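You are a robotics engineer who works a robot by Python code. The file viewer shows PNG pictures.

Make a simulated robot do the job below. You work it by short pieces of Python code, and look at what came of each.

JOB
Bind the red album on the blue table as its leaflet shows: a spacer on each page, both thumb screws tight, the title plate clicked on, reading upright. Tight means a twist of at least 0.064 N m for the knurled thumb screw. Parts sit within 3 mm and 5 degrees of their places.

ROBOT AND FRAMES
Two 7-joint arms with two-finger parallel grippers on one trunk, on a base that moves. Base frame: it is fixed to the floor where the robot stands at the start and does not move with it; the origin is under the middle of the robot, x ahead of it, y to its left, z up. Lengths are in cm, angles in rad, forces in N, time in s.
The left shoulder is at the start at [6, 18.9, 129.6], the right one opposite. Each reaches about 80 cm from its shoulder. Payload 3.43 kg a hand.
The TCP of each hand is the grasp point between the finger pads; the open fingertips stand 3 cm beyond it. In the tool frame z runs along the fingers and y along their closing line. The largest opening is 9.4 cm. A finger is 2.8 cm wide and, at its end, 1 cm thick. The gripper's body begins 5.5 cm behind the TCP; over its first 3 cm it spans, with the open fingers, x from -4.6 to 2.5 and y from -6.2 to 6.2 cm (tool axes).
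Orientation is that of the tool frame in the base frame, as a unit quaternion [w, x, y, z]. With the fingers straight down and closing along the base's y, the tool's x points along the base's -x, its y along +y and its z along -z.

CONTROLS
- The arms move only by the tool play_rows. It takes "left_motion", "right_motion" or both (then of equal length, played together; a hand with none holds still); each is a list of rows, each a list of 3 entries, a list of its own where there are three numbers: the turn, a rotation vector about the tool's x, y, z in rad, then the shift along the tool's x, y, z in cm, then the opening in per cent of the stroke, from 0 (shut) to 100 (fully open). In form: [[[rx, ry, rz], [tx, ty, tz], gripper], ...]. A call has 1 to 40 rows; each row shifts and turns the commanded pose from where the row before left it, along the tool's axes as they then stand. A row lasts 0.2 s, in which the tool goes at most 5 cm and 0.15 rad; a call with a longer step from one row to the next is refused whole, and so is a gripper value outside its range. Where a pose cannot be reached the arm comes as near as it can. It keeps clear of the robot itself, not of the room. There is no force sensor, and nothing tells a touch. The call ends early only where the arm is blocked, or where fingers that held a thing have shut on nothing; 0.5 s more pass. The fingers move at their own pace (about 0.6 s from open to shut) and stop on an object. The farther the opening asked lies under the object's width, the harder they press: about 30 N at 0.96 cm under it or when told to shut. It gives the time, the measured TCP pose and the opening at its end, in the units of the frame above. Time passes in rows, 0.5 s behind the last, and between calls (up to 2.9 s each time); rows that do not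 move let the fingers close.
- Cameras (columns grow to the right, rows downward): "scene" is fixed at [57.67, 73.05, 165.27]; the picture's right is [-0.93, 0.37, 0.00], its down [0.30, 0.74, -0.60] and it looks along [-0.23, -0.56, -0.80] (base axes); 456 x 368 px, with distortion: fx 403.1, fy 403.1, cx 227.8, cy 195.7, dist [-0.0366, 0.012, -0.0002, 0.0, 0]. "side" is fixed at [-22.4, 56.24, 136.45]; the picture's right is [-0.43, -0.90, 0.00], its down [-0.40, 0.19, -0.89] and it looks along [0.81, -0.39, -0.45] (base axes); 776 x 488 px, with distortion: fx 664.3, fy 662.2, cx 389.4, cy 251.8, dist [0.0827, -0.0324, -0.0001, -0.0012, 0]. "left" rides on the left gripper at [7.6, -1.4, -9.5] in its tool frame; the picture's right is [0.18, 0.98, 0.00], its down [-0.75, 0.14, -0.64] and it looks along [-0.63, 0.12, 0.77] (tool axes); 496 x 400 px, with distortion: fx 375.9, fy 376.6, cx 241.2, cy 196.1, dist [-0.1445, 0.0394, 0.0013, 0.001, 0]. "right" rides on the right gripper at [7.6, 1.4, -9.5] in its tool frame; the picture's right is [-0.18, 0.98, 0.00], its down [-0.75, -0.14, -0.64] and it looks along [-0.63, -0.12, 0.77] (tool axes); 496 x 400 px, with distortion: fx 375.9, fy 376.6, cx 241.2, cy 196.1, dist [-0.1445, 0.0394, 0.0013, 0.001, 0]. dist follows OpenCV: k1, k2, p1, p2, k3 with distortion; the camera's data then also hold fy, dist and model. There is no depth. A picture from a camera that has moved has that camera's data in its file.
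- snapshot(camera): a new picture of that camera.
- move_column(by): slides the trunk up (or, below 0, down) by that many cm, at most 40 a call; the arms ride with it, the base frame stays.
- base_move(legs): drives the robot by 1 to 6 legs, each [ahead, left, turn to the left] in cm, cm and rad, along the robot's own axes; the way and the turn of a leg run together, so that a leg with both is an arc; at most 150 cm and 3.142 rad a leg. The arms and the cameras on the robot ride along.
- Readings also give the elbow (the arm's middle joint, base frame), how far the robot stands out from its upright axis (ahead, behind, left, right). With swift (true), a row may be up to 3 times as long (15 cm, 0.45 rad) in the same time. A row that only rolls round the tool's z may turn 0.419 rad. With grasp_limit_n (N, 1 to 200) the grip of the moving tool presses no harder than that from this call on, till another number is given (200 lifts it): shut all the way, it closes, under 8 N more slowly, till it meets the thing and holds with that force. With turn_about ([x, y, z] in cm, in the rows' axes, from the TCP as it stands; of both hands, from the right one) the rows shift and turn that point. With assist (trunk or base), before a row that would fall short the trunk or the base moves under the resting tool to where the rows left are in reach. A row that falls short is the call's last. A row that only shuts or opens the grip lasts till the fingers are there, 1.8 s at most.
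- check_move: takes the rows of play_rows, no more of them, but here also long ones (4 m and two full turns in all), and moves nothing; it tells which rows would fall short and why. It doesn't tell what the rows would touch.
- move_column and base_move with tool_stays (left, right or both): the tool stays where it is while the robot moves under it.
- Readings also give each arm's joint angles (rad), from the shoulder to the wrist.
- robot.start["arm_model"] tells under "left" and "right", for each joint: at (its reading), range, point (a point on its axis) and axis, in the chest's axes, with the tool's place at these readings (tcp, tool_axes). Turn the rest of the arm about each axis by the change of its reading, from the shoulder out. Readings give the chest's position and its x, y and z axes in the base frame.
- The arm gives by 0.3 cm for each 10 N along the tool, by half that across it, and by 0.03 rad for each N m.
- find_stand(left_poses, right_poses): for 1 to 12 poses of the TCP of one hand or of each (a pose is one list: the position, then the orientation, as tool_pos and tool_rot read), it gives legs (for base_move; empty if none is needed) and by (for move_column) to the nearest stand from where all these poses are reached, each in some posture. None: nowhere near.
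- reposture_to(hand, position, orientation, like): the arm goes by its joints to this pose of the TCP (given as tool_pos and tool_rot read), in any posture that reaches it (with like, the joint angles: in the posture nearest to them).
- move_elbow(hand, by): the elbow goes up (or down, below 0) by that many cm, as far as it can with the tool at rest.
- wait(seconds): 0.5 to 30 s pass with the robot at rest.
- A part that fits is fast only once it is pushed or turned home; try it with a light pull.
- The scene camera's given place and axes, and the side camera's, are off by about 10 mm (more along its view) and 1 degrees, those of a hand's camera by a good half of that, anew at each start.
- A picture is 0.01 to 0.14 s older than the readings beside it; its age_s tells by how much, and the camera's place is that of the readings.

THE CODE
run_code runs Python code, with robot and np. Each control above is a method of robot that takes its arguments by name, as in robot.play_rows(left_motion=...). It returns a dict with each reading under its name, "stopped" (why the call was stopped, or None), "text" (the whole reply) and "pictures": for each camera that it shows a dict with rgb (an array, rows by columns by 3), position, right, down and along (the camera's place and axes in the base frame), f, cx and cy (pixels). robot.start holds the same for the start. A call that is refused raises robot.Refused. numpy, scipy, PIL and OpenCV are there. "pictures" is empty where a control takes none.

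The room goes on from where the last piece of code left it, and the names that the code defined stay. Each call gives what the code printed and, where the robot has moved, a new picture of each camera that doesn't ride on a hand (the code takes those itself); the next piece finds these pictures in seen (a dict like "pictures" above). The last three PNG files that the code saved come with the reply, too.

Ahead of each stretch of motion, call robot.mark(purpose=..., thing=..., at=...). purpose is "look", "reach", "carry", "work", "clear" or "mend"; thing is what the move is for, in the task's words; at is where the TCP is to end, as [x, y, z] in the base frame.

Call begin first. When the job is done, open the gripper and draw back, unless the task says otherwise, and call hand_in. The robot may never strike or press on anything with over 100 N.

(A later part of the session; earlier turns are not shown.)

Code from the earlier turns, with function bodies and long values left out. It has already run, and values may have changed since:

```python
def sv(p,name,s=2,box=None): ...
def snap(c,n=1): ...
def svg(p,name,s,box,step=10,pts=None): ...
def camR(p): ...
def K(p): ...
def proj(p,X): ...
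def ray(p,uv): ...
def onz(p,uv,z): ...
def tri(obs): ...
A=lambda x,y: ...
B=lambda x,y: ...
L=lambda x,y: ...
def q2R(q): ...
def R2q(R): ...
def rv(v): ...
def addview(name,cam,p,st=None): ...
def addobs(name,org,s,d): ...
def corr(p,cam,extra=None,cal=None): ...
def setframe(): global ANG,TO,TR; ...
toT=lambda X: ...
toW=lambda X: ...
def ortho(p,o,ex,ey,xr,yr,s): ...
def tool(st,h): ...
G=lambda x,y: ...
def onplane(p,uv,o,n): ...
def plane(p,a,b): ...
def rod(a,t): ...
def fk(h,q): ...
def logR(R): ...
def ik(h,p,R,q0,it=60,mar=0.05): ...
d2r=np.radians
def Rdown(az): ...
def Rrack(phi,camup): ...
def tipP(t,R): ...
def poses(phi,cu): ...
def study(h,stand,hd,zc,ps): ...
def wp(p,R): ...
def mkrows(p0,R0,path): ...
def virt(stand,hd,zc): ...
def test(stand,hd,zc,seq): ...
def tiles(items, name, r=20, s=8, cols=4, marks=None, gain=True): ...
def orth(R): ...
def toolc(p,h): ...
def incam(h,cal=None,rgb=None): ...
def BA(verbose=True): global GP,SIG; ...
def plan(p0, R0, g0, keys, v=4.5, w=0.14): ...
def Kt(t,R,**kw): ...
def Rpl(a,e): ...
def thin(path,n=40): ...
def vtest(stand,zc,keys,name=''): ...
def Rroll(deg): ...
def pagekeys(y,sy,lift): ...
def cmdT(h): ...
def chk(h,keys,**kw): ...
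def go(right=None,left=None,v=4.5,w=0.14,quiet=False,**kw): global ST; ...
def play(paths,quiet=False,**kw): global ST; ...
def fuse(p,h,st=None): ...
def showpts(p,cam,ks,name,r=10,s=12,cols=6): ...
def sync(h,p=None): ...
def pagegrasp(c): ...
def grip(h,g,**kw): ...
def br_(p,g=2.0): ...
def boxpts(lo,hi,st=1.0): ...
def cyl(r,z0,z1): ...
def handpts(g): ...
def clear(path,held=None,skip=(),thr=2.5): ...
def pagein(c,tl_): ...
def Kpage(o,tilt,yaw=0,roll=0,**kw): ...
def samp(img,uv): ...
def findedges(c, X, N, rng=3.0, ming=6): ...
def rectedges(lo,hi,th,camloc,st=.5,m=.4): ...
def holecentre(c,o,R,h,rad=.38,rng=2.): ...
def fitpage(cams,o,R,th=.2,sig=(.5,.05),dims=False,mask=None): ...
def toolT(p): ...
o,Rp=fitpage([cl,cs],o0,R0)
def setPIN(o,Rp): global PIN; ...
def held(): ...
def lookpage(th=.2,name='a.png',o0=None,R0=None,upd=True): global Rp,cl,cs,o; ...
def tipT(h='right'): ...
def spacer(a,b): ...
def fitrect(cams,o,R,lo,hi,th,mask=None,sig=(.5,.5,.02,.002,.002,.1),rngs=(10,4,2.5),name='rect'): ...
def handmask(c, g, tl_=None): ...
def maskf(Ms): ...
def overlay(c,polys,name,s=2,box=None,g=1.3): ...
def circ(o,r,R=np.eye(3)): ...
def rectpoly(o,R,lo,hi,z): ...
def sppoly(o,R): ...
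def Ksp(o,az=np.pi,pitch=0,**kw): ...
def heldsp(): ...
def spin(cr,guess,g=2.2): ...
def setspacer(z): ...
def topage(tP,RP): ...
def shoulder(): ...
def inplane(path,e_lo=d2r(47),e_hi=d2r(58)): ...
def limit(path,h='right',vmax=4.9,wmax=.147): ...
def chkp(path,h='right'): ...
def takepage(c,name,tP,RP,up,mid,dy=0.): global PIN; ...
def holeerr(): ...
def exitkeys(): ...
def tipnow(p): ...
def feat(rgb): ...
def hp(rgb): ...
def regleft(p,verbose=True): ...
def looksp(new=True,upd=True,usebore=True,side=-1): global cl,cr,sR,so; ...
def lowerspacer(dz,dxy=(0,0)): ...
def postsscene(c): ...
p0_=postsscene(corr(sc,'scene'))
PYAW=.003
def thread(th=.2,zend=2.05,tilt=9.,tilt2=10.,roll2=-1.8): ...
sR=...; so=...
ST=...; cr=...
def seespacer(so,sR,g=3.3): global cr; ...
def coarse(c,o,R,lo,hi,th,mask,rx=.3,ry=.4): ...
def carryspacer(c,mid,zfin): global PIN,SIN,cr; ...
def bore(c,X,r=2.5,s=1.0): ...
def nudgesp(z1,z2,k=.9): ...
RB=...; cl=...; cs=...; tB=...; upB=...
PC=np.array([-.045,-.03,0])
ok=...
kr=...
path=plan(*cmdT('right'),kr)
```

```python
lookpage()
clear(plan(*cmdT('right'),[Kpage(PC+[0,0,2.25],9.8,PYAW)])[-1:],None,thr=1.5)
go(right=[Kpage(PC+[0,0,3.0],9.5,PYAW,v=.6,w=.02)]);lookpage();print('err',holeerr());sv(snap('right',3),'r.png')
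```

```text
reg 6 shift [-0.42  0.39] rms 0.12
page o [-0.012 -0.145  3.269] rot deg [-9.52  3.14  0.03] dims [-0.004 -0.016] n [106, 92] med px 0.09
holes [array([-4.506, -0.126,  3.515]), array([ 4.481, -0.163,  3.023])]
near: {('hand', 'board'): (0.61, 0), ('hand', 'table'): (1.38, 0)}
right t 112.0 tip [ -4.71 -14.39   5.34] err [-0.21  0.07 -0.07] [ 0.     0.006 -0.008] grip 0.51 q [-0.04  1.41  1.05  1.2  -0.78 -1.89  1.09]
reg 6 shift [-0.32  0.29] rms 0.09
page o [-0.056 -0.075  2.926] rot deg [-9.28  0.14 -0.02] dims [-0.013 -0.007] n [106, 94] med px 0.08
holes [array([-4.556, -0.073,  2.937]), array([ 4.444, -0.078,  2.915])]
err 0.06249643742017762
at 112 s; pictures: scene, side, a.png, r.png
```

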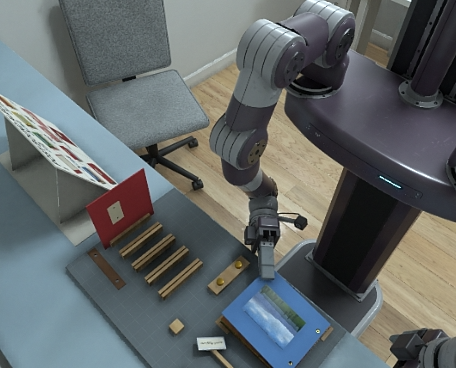

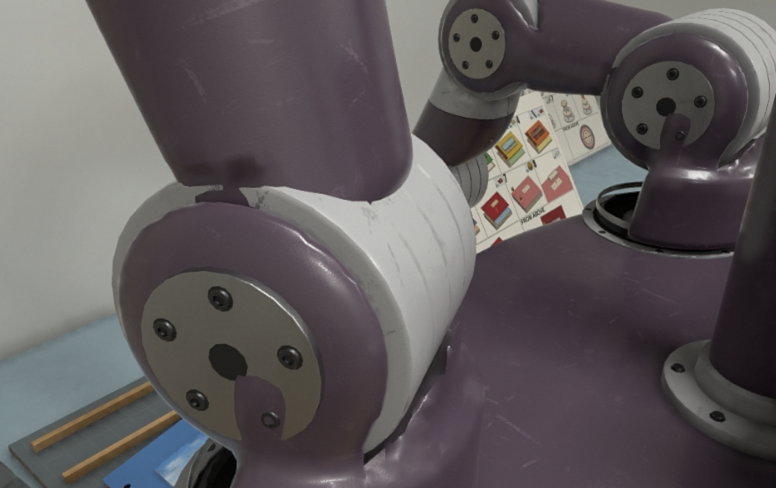

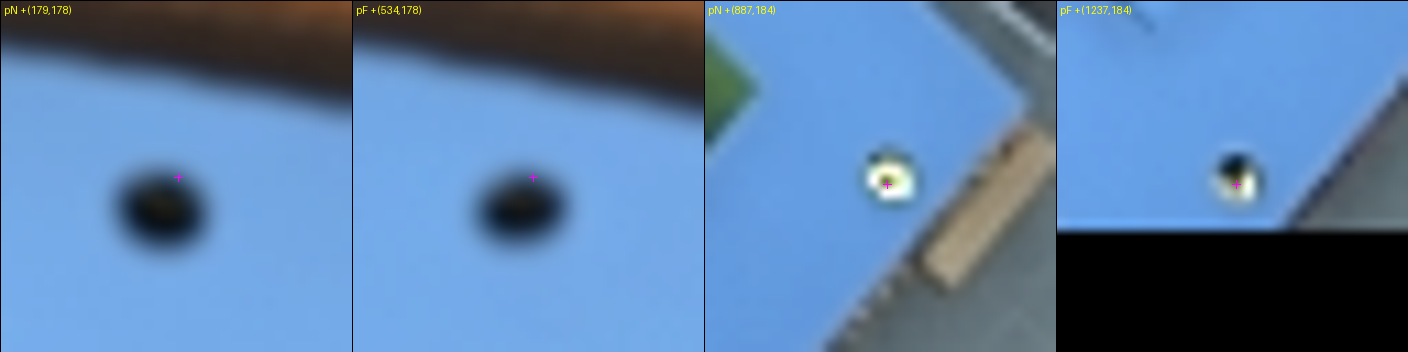

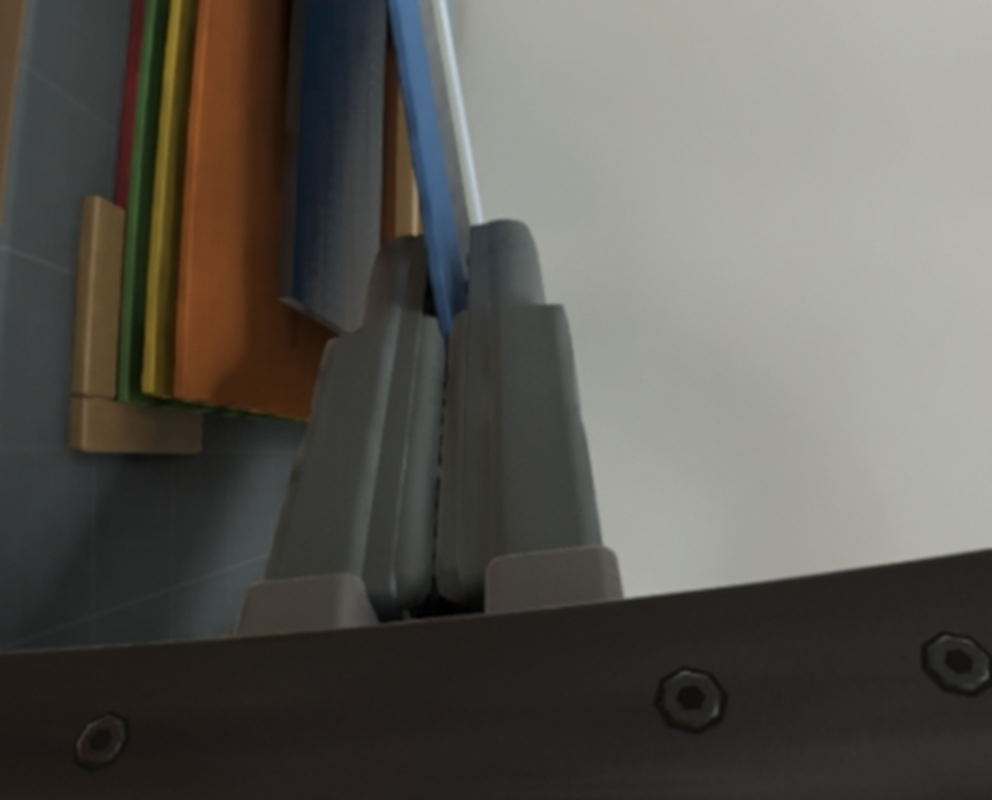

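```python
go(right=[Kpage(PC+[0,-.005,2.88],9.3,PYAW,v=.3,b=.3),Kpage(PC+[0,-.005,2.28],9.7,PYAW,roll=d2r(-.2),v=.3)]);lookpage();print(holeerr())
```

```text
right t 113.2 tip [ -4.52 -14.32   4.75] err [-0.07  0.09 -0.12] [ 0.005  0.    -0.002] grip 0.51 q [-0.04  1.43  1.04  1.17 -0.79 -1.88  1.09]
reg 6 shift [-0.4   0.29] rms 0.09
page o [-0.031  0.06   2.609] rot deg [-8.73 -0.38  0.35] dims [-0.023 -0.006] n [103, 92] med px 0.07
holes [array([-4.531,  0.031,  2.582]), array([4.469, 0.09 , 2.637])]
0.1072289439994306
at 113 s; pictures: scene, side, a.png
```

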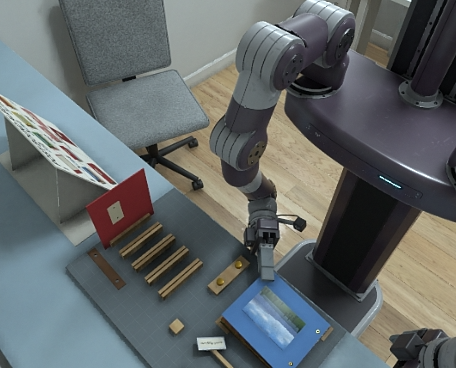

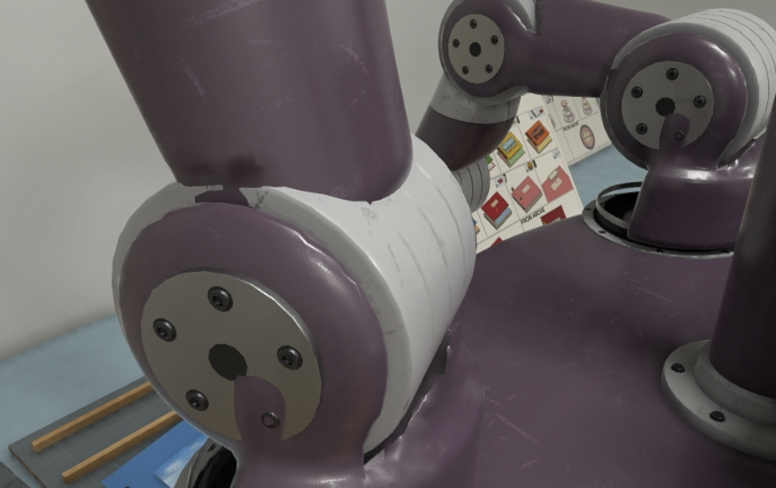

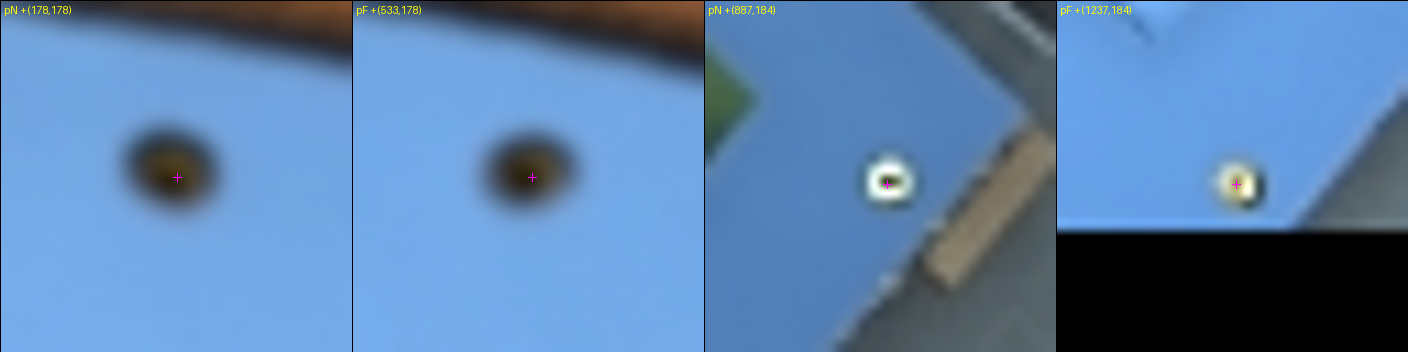

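```python
t,R=tipT();go(right=[Kt(t+[-.01,-.1,0],R)]);lookpage();print(holeerr())
```

```text
right t 114.1 tip [ -4.57 -14.39   4.85] err [-0.11  0.11 -0.01] [ 0.002  0.002 -0.003] grip 0.51 q [-0.03  1.44  1.04  1.17 -0.8  -1.88  1.09]
reg 5 shift [-0.39  0.37] rms 0.06
page o [-0.048 -0.033  2.528] rot deg [-8.73 -0.3   0.38] dims [-0.017 -0.002] n [105, 93] med px 0.06
holes [array([-4.547, -0.064,  2.507]), array([ 4.452, -0.002,  2.549])]
0.020637235255971033
at 114 s; pictures: scene, side, a.png
```

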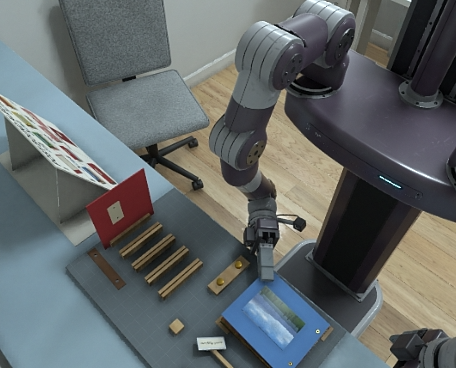

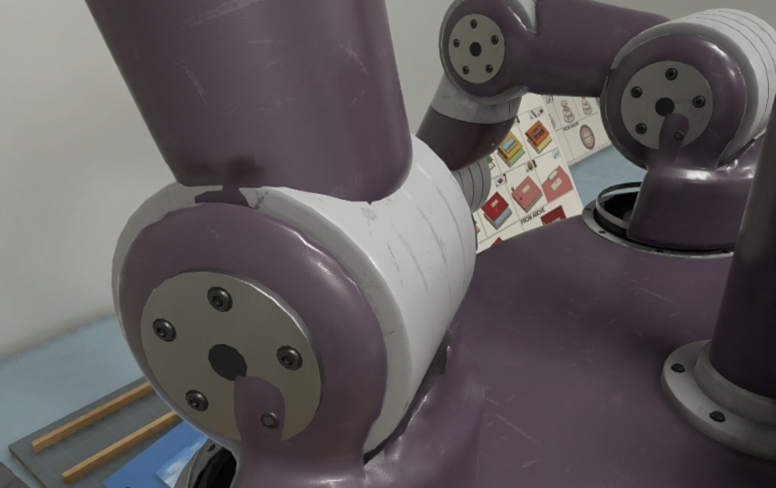

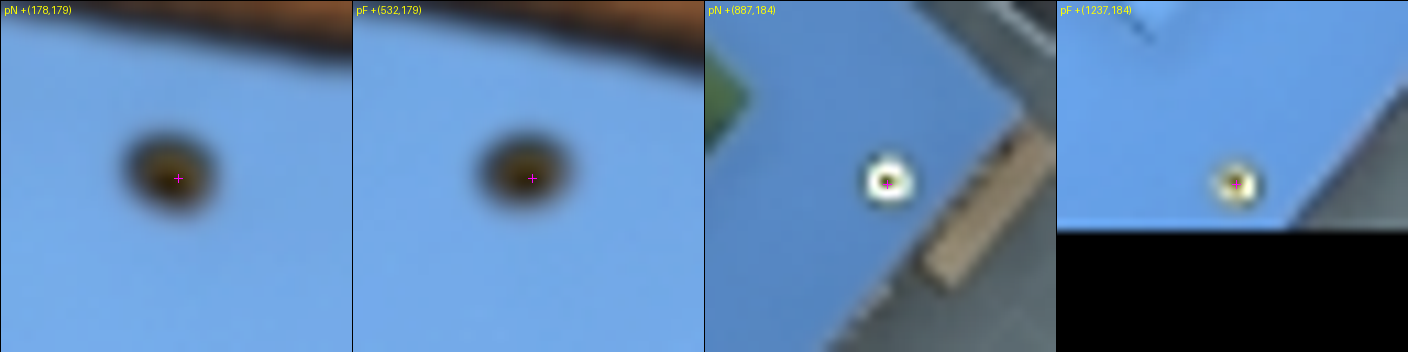

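```python
t,R=tipT();kr=[Kt(t+[0,0,-.26],R,v=.3)];clear(plan(*cmdT('right'),kr),None,thr=1.5)
go(right=kr);lookpage();print(holeerr())
if o[2]<2.42 and holeerr()<.1:
    robot.mark(purpose='clear',thing='blue page',at=[float(x) for x in toW(cmdT('right')[0]+[0,-4,0])])
    grip('right',1.5);lookpage(upd=False,o0=[0,0,2.2],R0=rv(d2r([-7.3,0,0])))
    c4_,az4=spacer('S4l','S4r');so,sR=fitrect([cs],c4_+[0,0,.15],rv([0,0,az4]),[-6.5,-1.1],[6.5,1.1],.3,rngs=(4,3));print(c4_,np.degrees(az4))
    sync('right');RS=Rdown(az4);g4=c4_+3.0*RS[:,0]
    kr=exitkeys()+[Kt([3,-27,10],Rpl(.1,d2r(50))@rv([0,0,1.3]),g=3.4,v=4,w=.13,b=3),Kt([16,-38,7],RS,v=4,w=.13,b=2),Kt(g4+[0,0,3.0],RS,v=1.8)]
    path=limit(inplane(plan(*cmdT('right'),kr)));clear(path+plan(*path[-1],[Kt(g4,RS)]),None);ok=chkp(path+plan(*path[-1],[Kt(g4,RS)]))
```

```text
near: {('hand', 'board'): (0.42, 1), ('hand', 'table'): (1.18, 1)}
right t 114.8 tip [ -4.56 -14.39   4.65] err [-0.1   0.12  0.04] [ 0.006  0.003 -0.003] grip 0.51 q [-0.03  1.45  1.03  1.16 -0.8  -1.87  1.09]
reg 6 shift [-0.44  0.36] rms 0.06
page o [-0.037 -0.031  2.446] rot deg [-8.08 -0.18  0.32] dims [-0.013 -0.011] n [106, 93] med px 0.08
holes [array([-4.537, -0.057,  2.433]), array([ 4.462, -0.005,  2.459])]
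0.0155530841372803
at 115 s; pictures: scene, side, a.png
```

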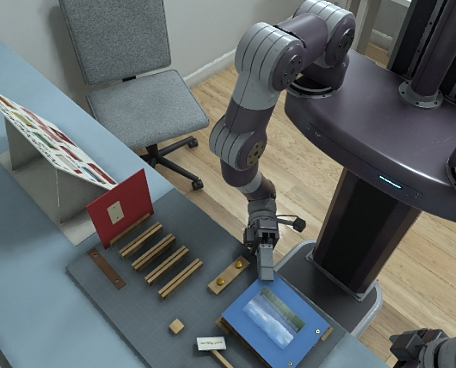

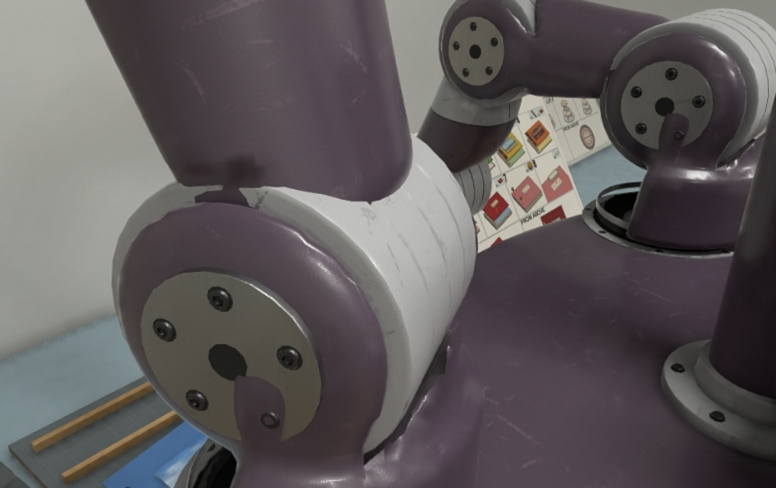

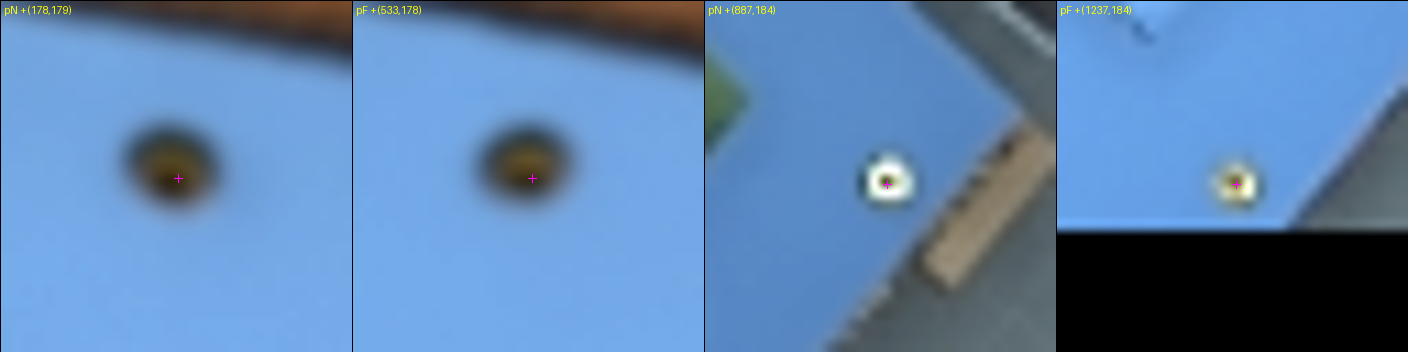

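```python
robot.mark(purpose='clear',thing='blue page',at=[float(x) for x in toW(cmdT('right')[0]+[0,-4,0])])
grip('right',1.5);lookpage(upd=False,o0=[0,0,2.2],R0=rv(d2r([-7.3,0,0])))
c4_,az4=spacer('S4l','S4r');so,sR=fitrect([cs],c4_+[0,0,.15],rv([0,0,az4]),[-6.5,-1.1],[6.5,1.1],.3,rngs=(4,3));print(c4_,np.degrees(az4))
sync('right');RS=Rdown(az4);g4=c4_+3.0*RS[:,0]
kr=exitkeys()+[Kt([3,-27,10],Rpl(.1,d2r(50))@rv([0,0,1.3]),g=3.4,v=4,w=.13,b=3),Kt([16,-38,7],RS,v=4,w=.13,b=2),Kt(g4+[0,0,3.0],RS,v=1.8)]
path=limit(inplane(plan(*cmdT('right'),kr)));clear(path+plan(*path[-1],[Kt(g4,RS)]),None);ok=chkp(path+plan(*path[-1],[Kt(g4,RS)]));sv(snap('right',3),'r.png')
```

```text
right t 115.4 tip [ -4.53 -14.42   4.68] err [-0.07  0.08  0.07] [ 0.005  0.002 -0.001] grip 1.51 q [-0.02  1.44  1.03  1.16 -0.8  -1.87  1.09]
reg 6 shift [-0.33  0.31] rms 0.09
page o [-0.043 -0.033  2.191] rot deg [-6.91  1.07  0.4 ] dims [-0.015 -0.01 ] n [106, 92] med px 0.08
holes [array([-4.542, -0.059,  2.277]), array([ 4.456, -0.007,  2.106])]
rect [ 17.354 -44.628   0.15 ] rot deg [-0.    0.   88.18] dims [0.192 0.004] n [115] med px 0.05
[ 17.301 -44.518   0.   ] 87.60770934502148
near: {('hand', 'board'): (0.0, 26), ('hand', 'table'): (1.0, 26), ('hand', 'screwblock'): (1.48, 1), ('hand', 'screwN'): (1.09, 3), ('hand', 'railG'): (1.26, 26), ('hand', 'railO'): (1.23, 26), ('hand', 'pageR'): (2.09, 26)}
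27 rows: every row is in reach
at 115 s; pictures: scene, side, a.png, r.png
```

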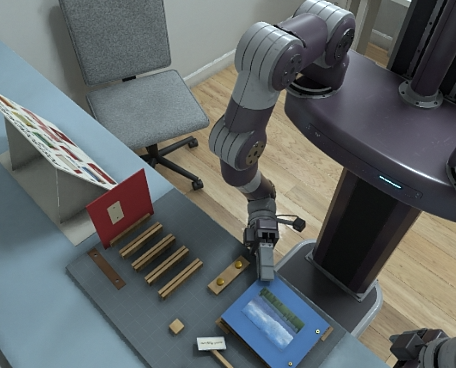

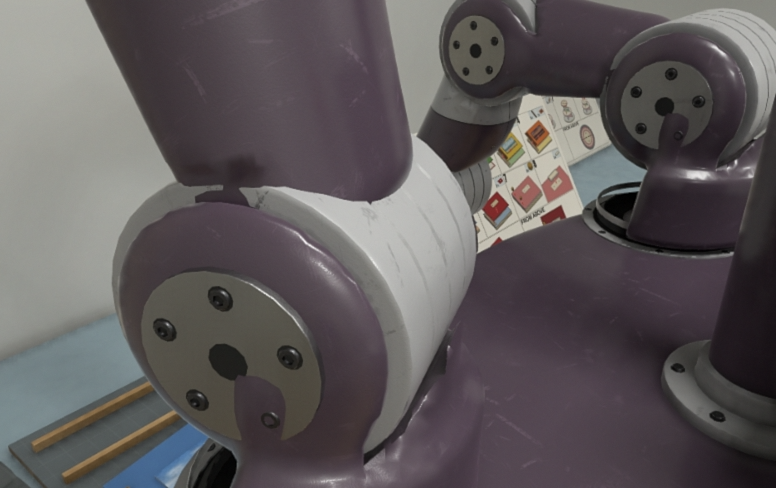

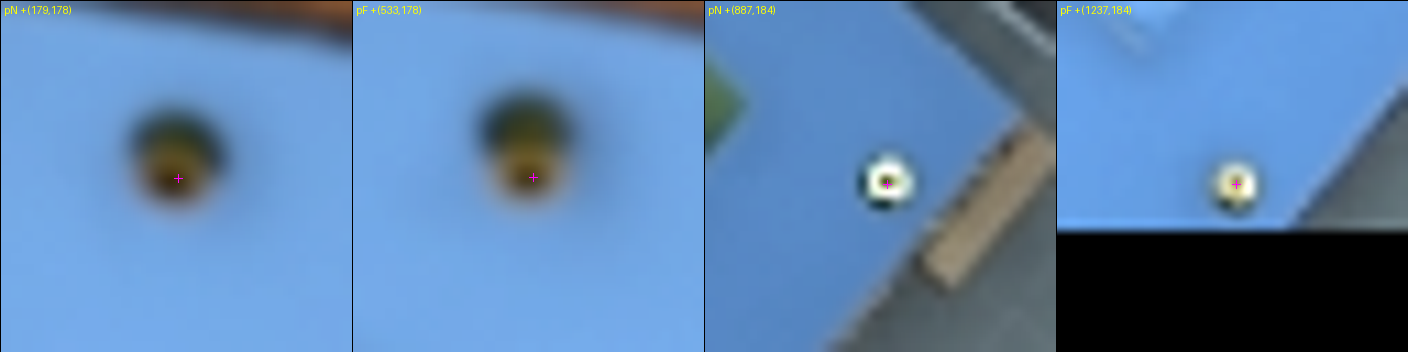

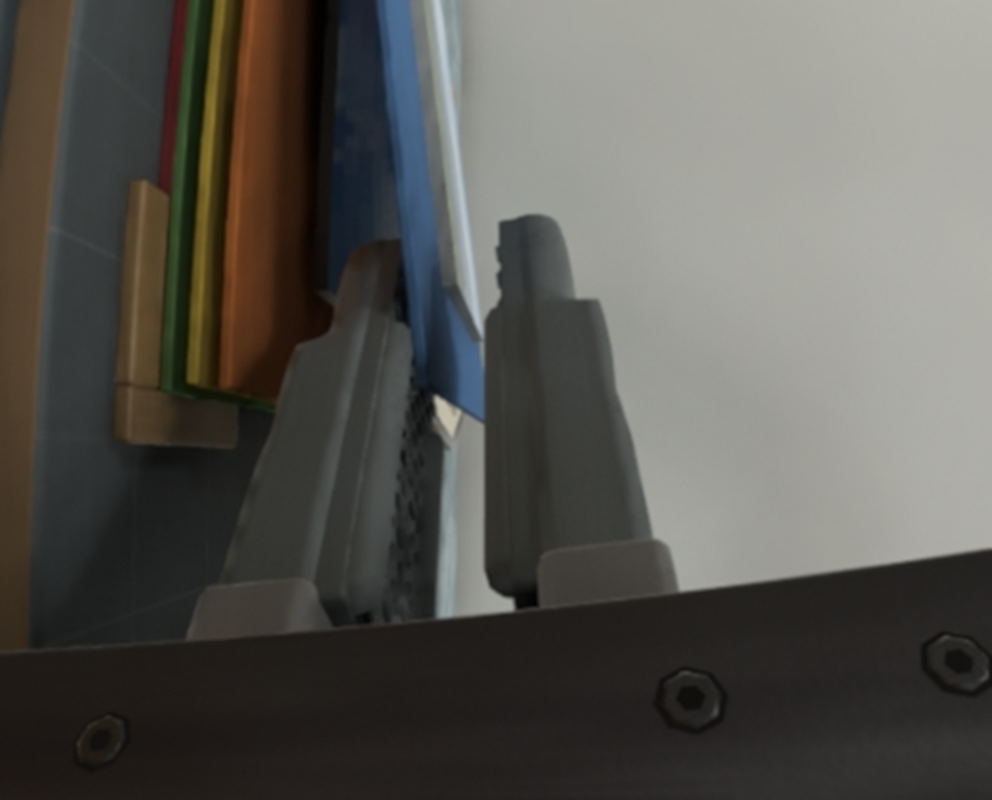

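```python
play({'right':path[:6]})
robot.mark(purpose='reach',thing='spacer',at=[float(x) for x in toW(g4+[0,0,3.1])])
if play({'right':path[6:]}):
    so=c4_+[0,0,.15];lookpage(o0=[0,0,2.],R0=np.eye(3),upd=False);sv(cl,'l.png');c,az=seespacer(so,sR)
```

```text
right t 117.1 tip [ -6.59 -19.38   8.06] err [-0.19  0.   -0.2 ] [-0.002  0.001 -0.002] grip 1.51 q [ 0.4   1.28  1.13  1.28 -1.2  -1.72  0.83]
right t 121.2 tip [ 17.32 -41.72   3.1 ] err [-0.1  -0.19  0.1 ] [-0.001  0.002  0.002] grip 3.23 q [ 0.19  1.45  0.03  0.94 -0.    0.73  1.41]
reg 8 shift [-0.28 -0.08] rms 0.13
page o [-0.105 -0.034  2.006] rot deg [ 0.1   0.3  -0.38] dims [-0.028 -0.022] n [106, 92] med px 0.09
holes [array([-4.605, -0.004,  2.03 ]), array([ 4.394, -0.063,  1.982])]
rect [ 17.33  -44.844   0.15 ] rot deg [-0.01  0.02 88.23] dims [ 0.003 -0.02 ] n [79] med px 0.17
top centre [ 17.353 -44.483   0.353] az 88.21148313121834 tip [ 17.425 -41.714   3.153] tips under top -2.7992695449484764
at 121 s; pictures: scene, side, a.png, l.png, r.png
```

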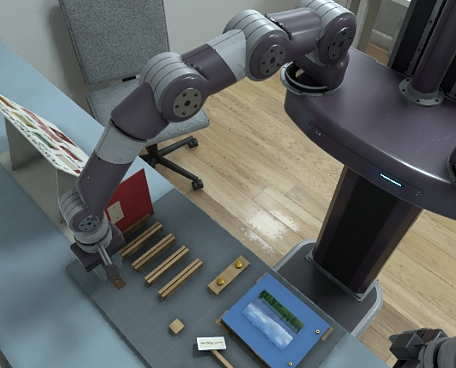

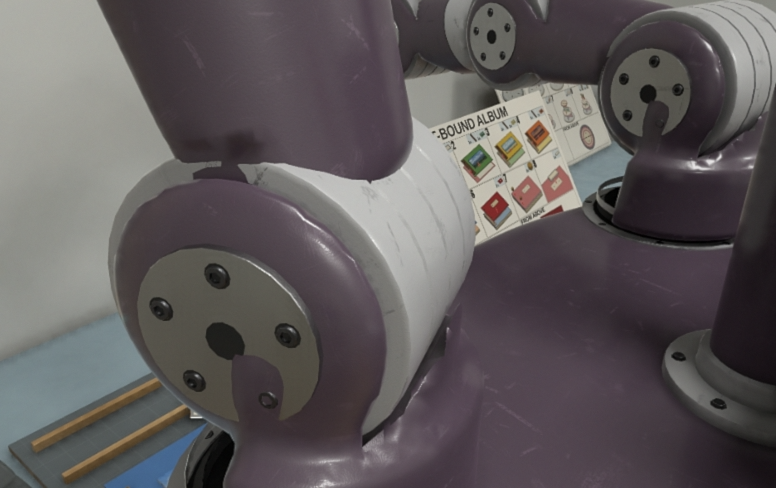

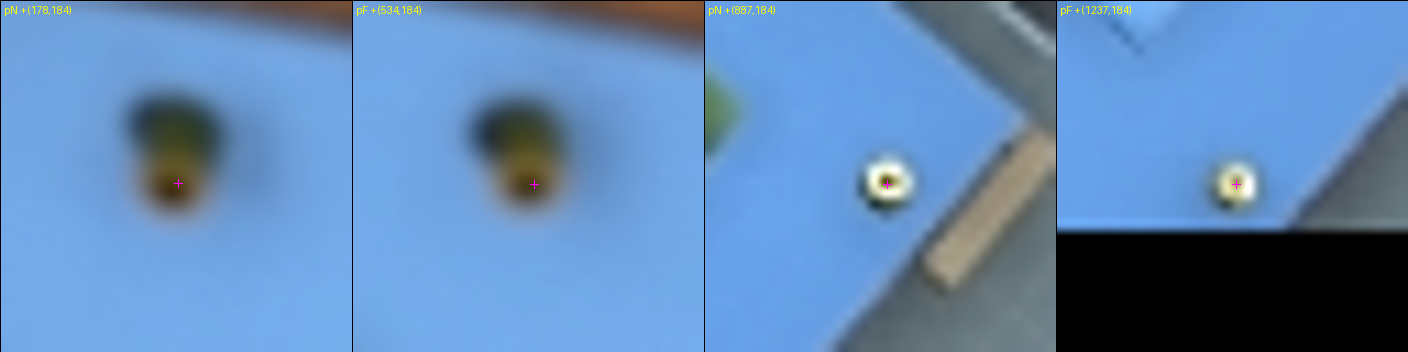

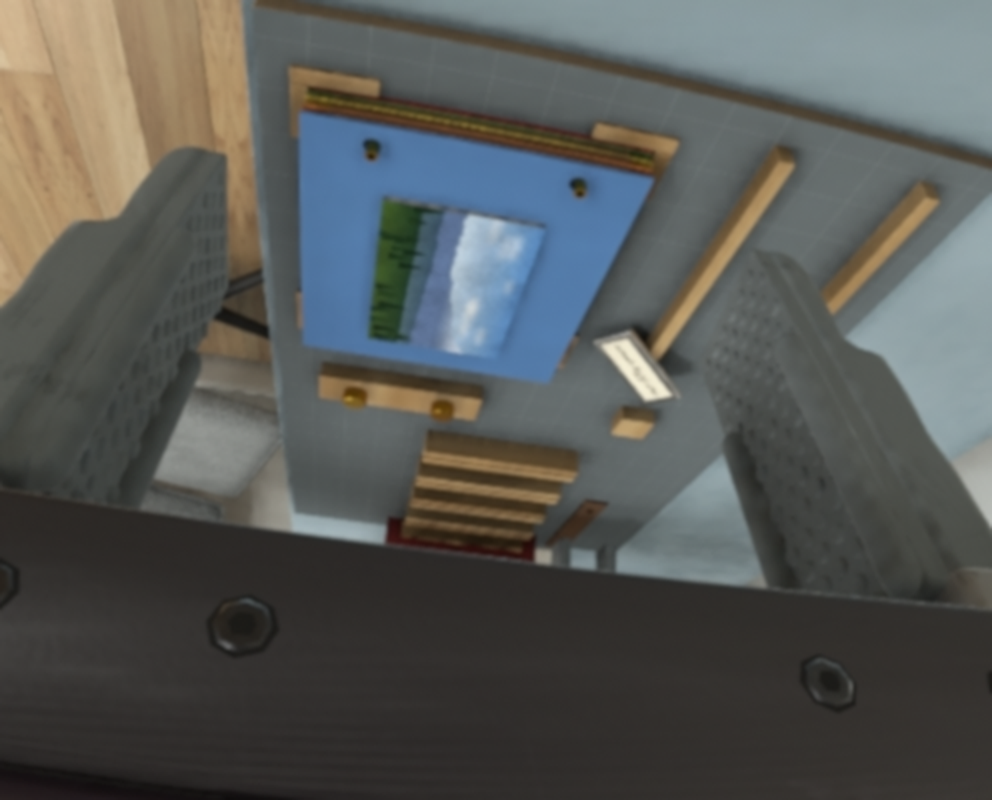

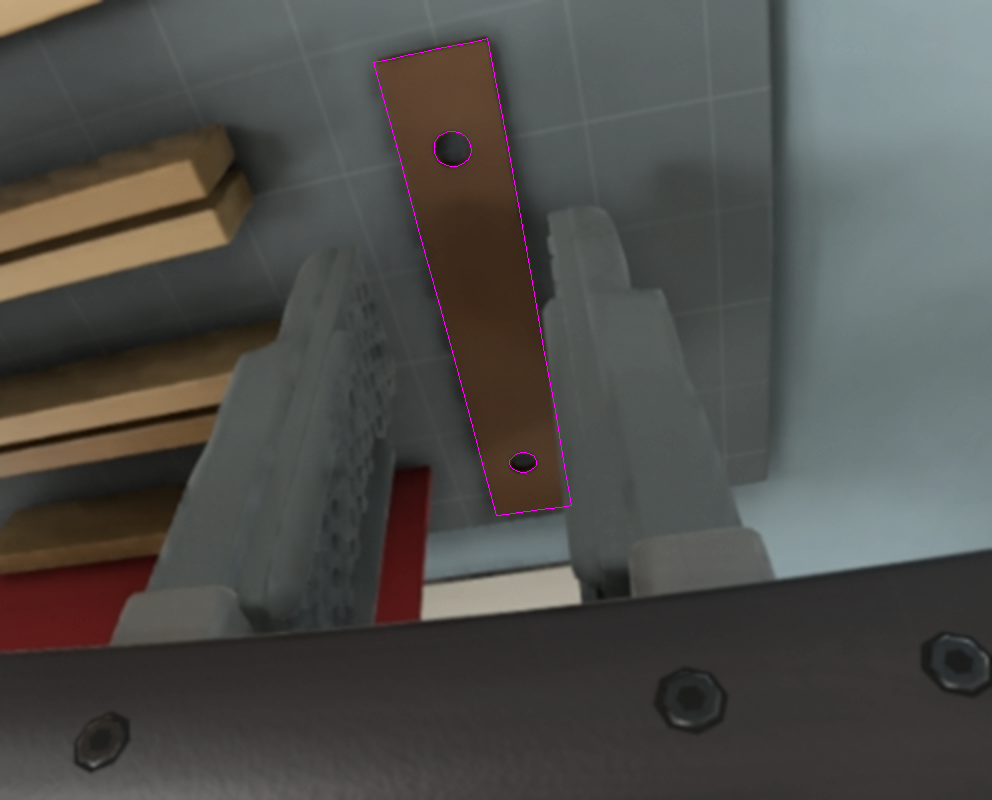

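```python
sync('right',cr);RS=Rdown(az);g4=c*[1,1,0]+2.8*RS[:,0]
go(right=[Kt(g4+[0,0,1],RS,v=1.5,b=1),Kt(g4+[0,0,.13],RS,v=.6)]);c,az=seespacer(c-[0,0,.2],rv([0,0,az]))
dz=c[2]-tipnow(cr)[2]
if .16<dz<.36:
    if carryspacer(c,lambda t,R:[Kt(t+[0.3,3,4],R,v=3),Kt([17,-32,6],R,v=4.2)],2.3): looksp(True,False,False,-1)
```

```text
right t 122.8 tip [ 17.48 -41.58  -0.05] err [ 0.04  0.11 -0.18] [-0.001  0.002  0.001] grip 3.23 q [ 0.19  1.56  0.02  0.83 -0.    0.74  1.4 ]
rect [ 17.387 -44.373   0.153] rot deg [-0.02  0.02 88.22] dims [ 0.002 -0.022] n [77] med px 0.16
top centre [ 17.396 -44.341   0.307] az 88.24288091662692 tip [ 17.493 -41.511   0.039] tips under top 0.268034261567589
[-2.832 -0.     2.886]
right t 123.5 tip [ 17.45 -41.59  -0.04] err [ 0.02  0.1  -0.17] [-0.001  0.002  0.001] grip 2.1 q [ 0.19  1.56  0.02  0.83 -0.    0.74  1.4 ]
near: {('hand', 'pageR'): (1.9, 0), ('held', 'pageR'): (1.41, 0), ('held', 'postN'): (0.55, 19), ('held', 'postF'): (0.55, 19), ('hand', 'postN'): (0.61, 19)}
20 rows: every row is in reach
right t 128.6 tip [-2.79  0.11  2.9 ] err [ 0.07  0.16 -0.34] [-0.005 -0.003 -0.006] grip 2.1 q [-0.8   1.14  0.28  1.33 -0.01  0.39  0.8 ]
reg 4 shift [-0.51  0.49] rms 0.17
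by reading [0.12  0.203 3.092] [-0.27 -0.2  -0.15]
rect [0.074 0.067 3.092] rot deg [   0.26   -0.41 -179.83] dims [-0.045 -0.036] n [84] med px 0.13
left holes [array([4.577, 0.026, 0.1  ]), array([-4.448, -0.004,  0.1  ])]
holes [array([-4.388,  0.15 ,  3.147]), array([4.611, 0.176, 3.173])] (from posts centre)
at 129 s; pictures: scene, side, r.png, l.png
```

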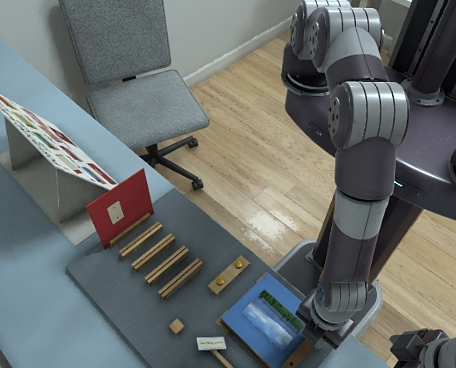

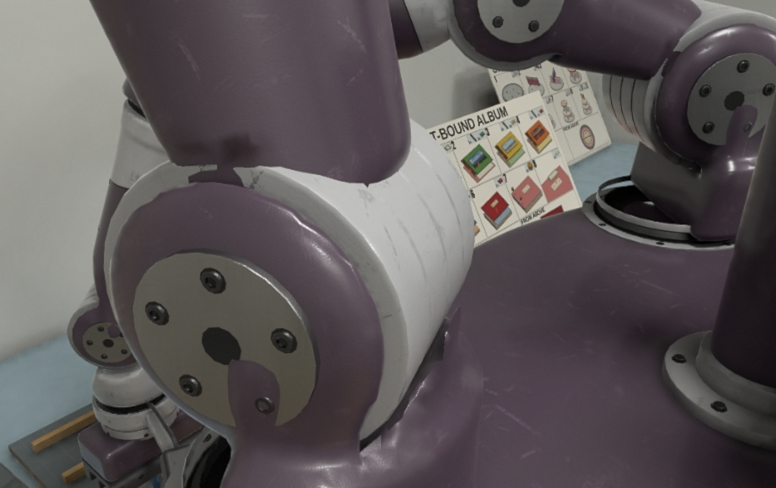

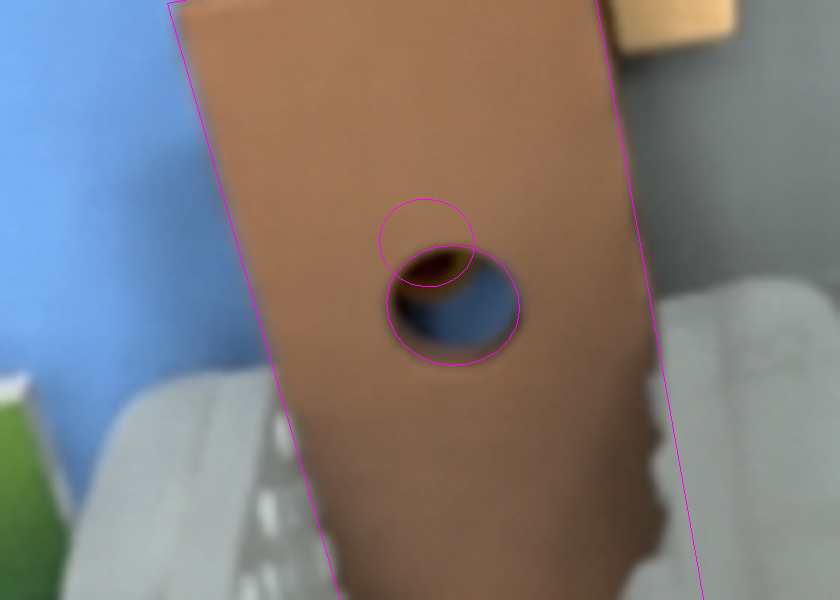

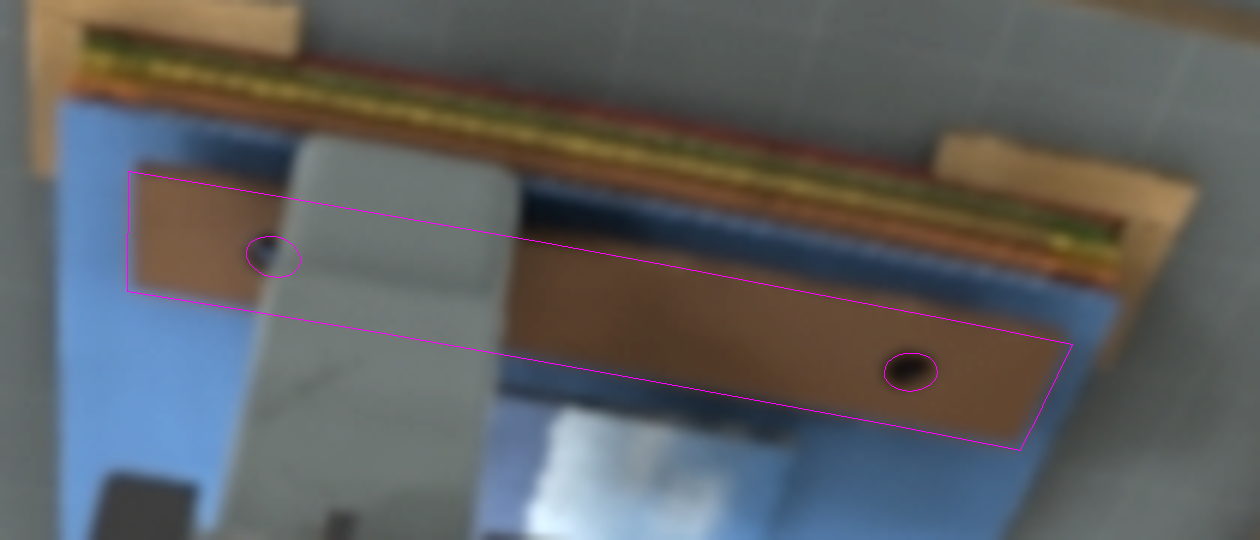

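```python
t,R=tipT();go(right=[Kt(t+[-.06,-.12,-.16],R,v=.3)]);looksp(True,False,True,-1)
```

```text
right t 129.3 tip [-2.86 -0.07  2.82] err [ 0.07  0.1  -0.26] [-0.005 -0.003 -0.006] grip 2.1 q [-0.79  1.14  0.28  1.33 -0.01  0.38  0.8 ]
reg 4 shift [-0.56  0.51] rms 0.17
by reading [0.104 0.058 2.993] [-0.23 -0.21 -0.13]
rect [ 0.024 -0.017  2.992] rot deg [   0.25   -0.35 -179.85] dims [-0.062 -0.039] n [84] med px 0.12
left holes [array([4.553, 0.013, 0.1  ]), array([-4.445,  0.002,  0.1  ])]
bore says shift [-0.097  0.021 -0.   ]
bore says shift [-0.099  0.01  -0.   ]
holes [array([-4.477,  0.058,  3.039]), array([4.523, 0.081, 3.064])] (from posts centre)
at 129 s; pictures: scene, side, r.png, l.png
```

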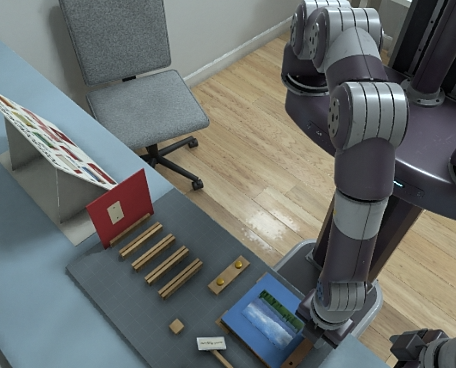

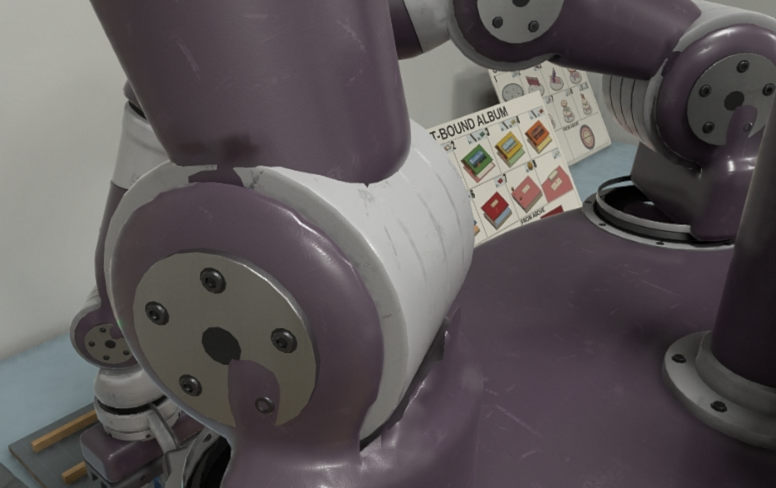

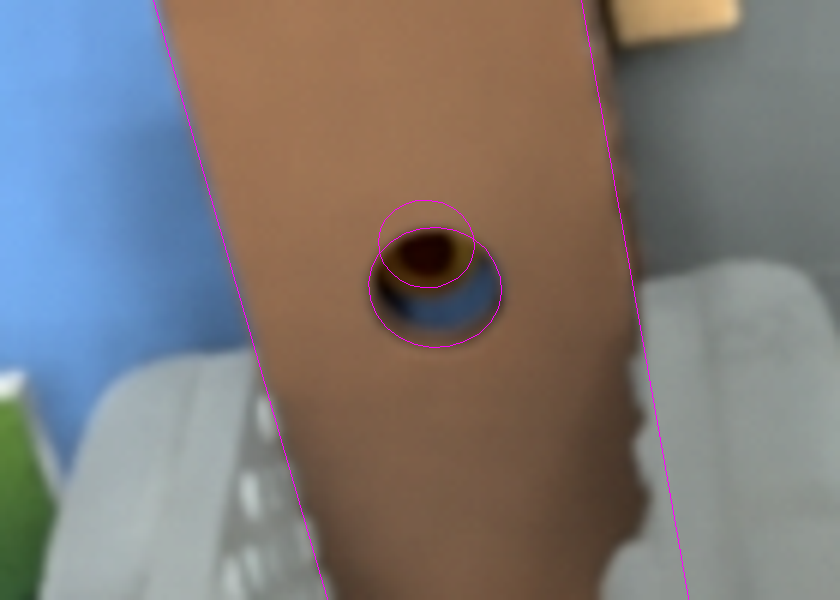

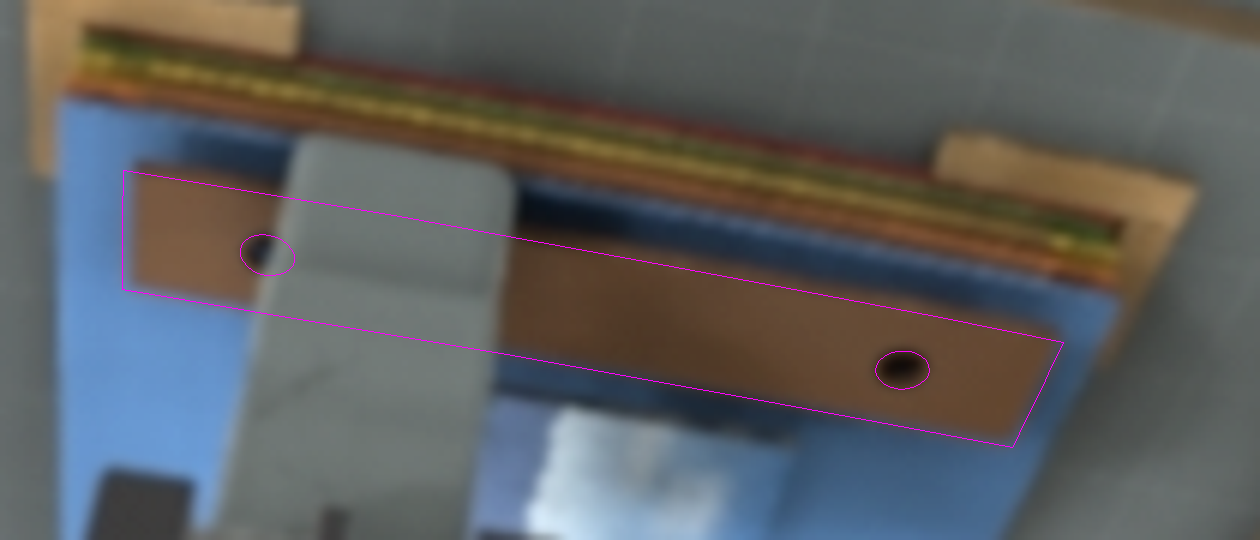

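```python
nudgesp(2.98,2.42);looksp(True,False,True,-1)
```

```text
[-0.021 -0.063 -2.746] 0.00039564061562612825
right t 130.5 tip [-2.88 -0.02  2.23] err [ 0.08  0.21 -0.21] [-0.004 -0.001 -0.006] grip 2.1 q [-0.79  1.16  0.29  1.32 -0.01  0.38  0.8 ]
reg 5 shift [-0.64  0.61] rms 0.16
by reading [ 0.025 -0.027  2.348] [-0.23 -0.12 -0.15]
rect [ 0.012 -0.045  2.348] rot deg [ -0.03   0.36 179.97] dims [-0.048  0.02 ] n [84] med px 0.14
left holes [array([4.604, 0.048, 0.1  ]), array([-4.473,  0.015,  0.1  ])]
bore says shift [-0.09  -0.056 -0.   ]
bore says shift [-0.076 -0.021 -0.   ]
holes [array([-4.469, -0.056,  2.3  ]), array([ 4.531, -0.061,  2.304])] (from posts centre)
at 131 s; pictures: scene, side, r.png, l.png
```

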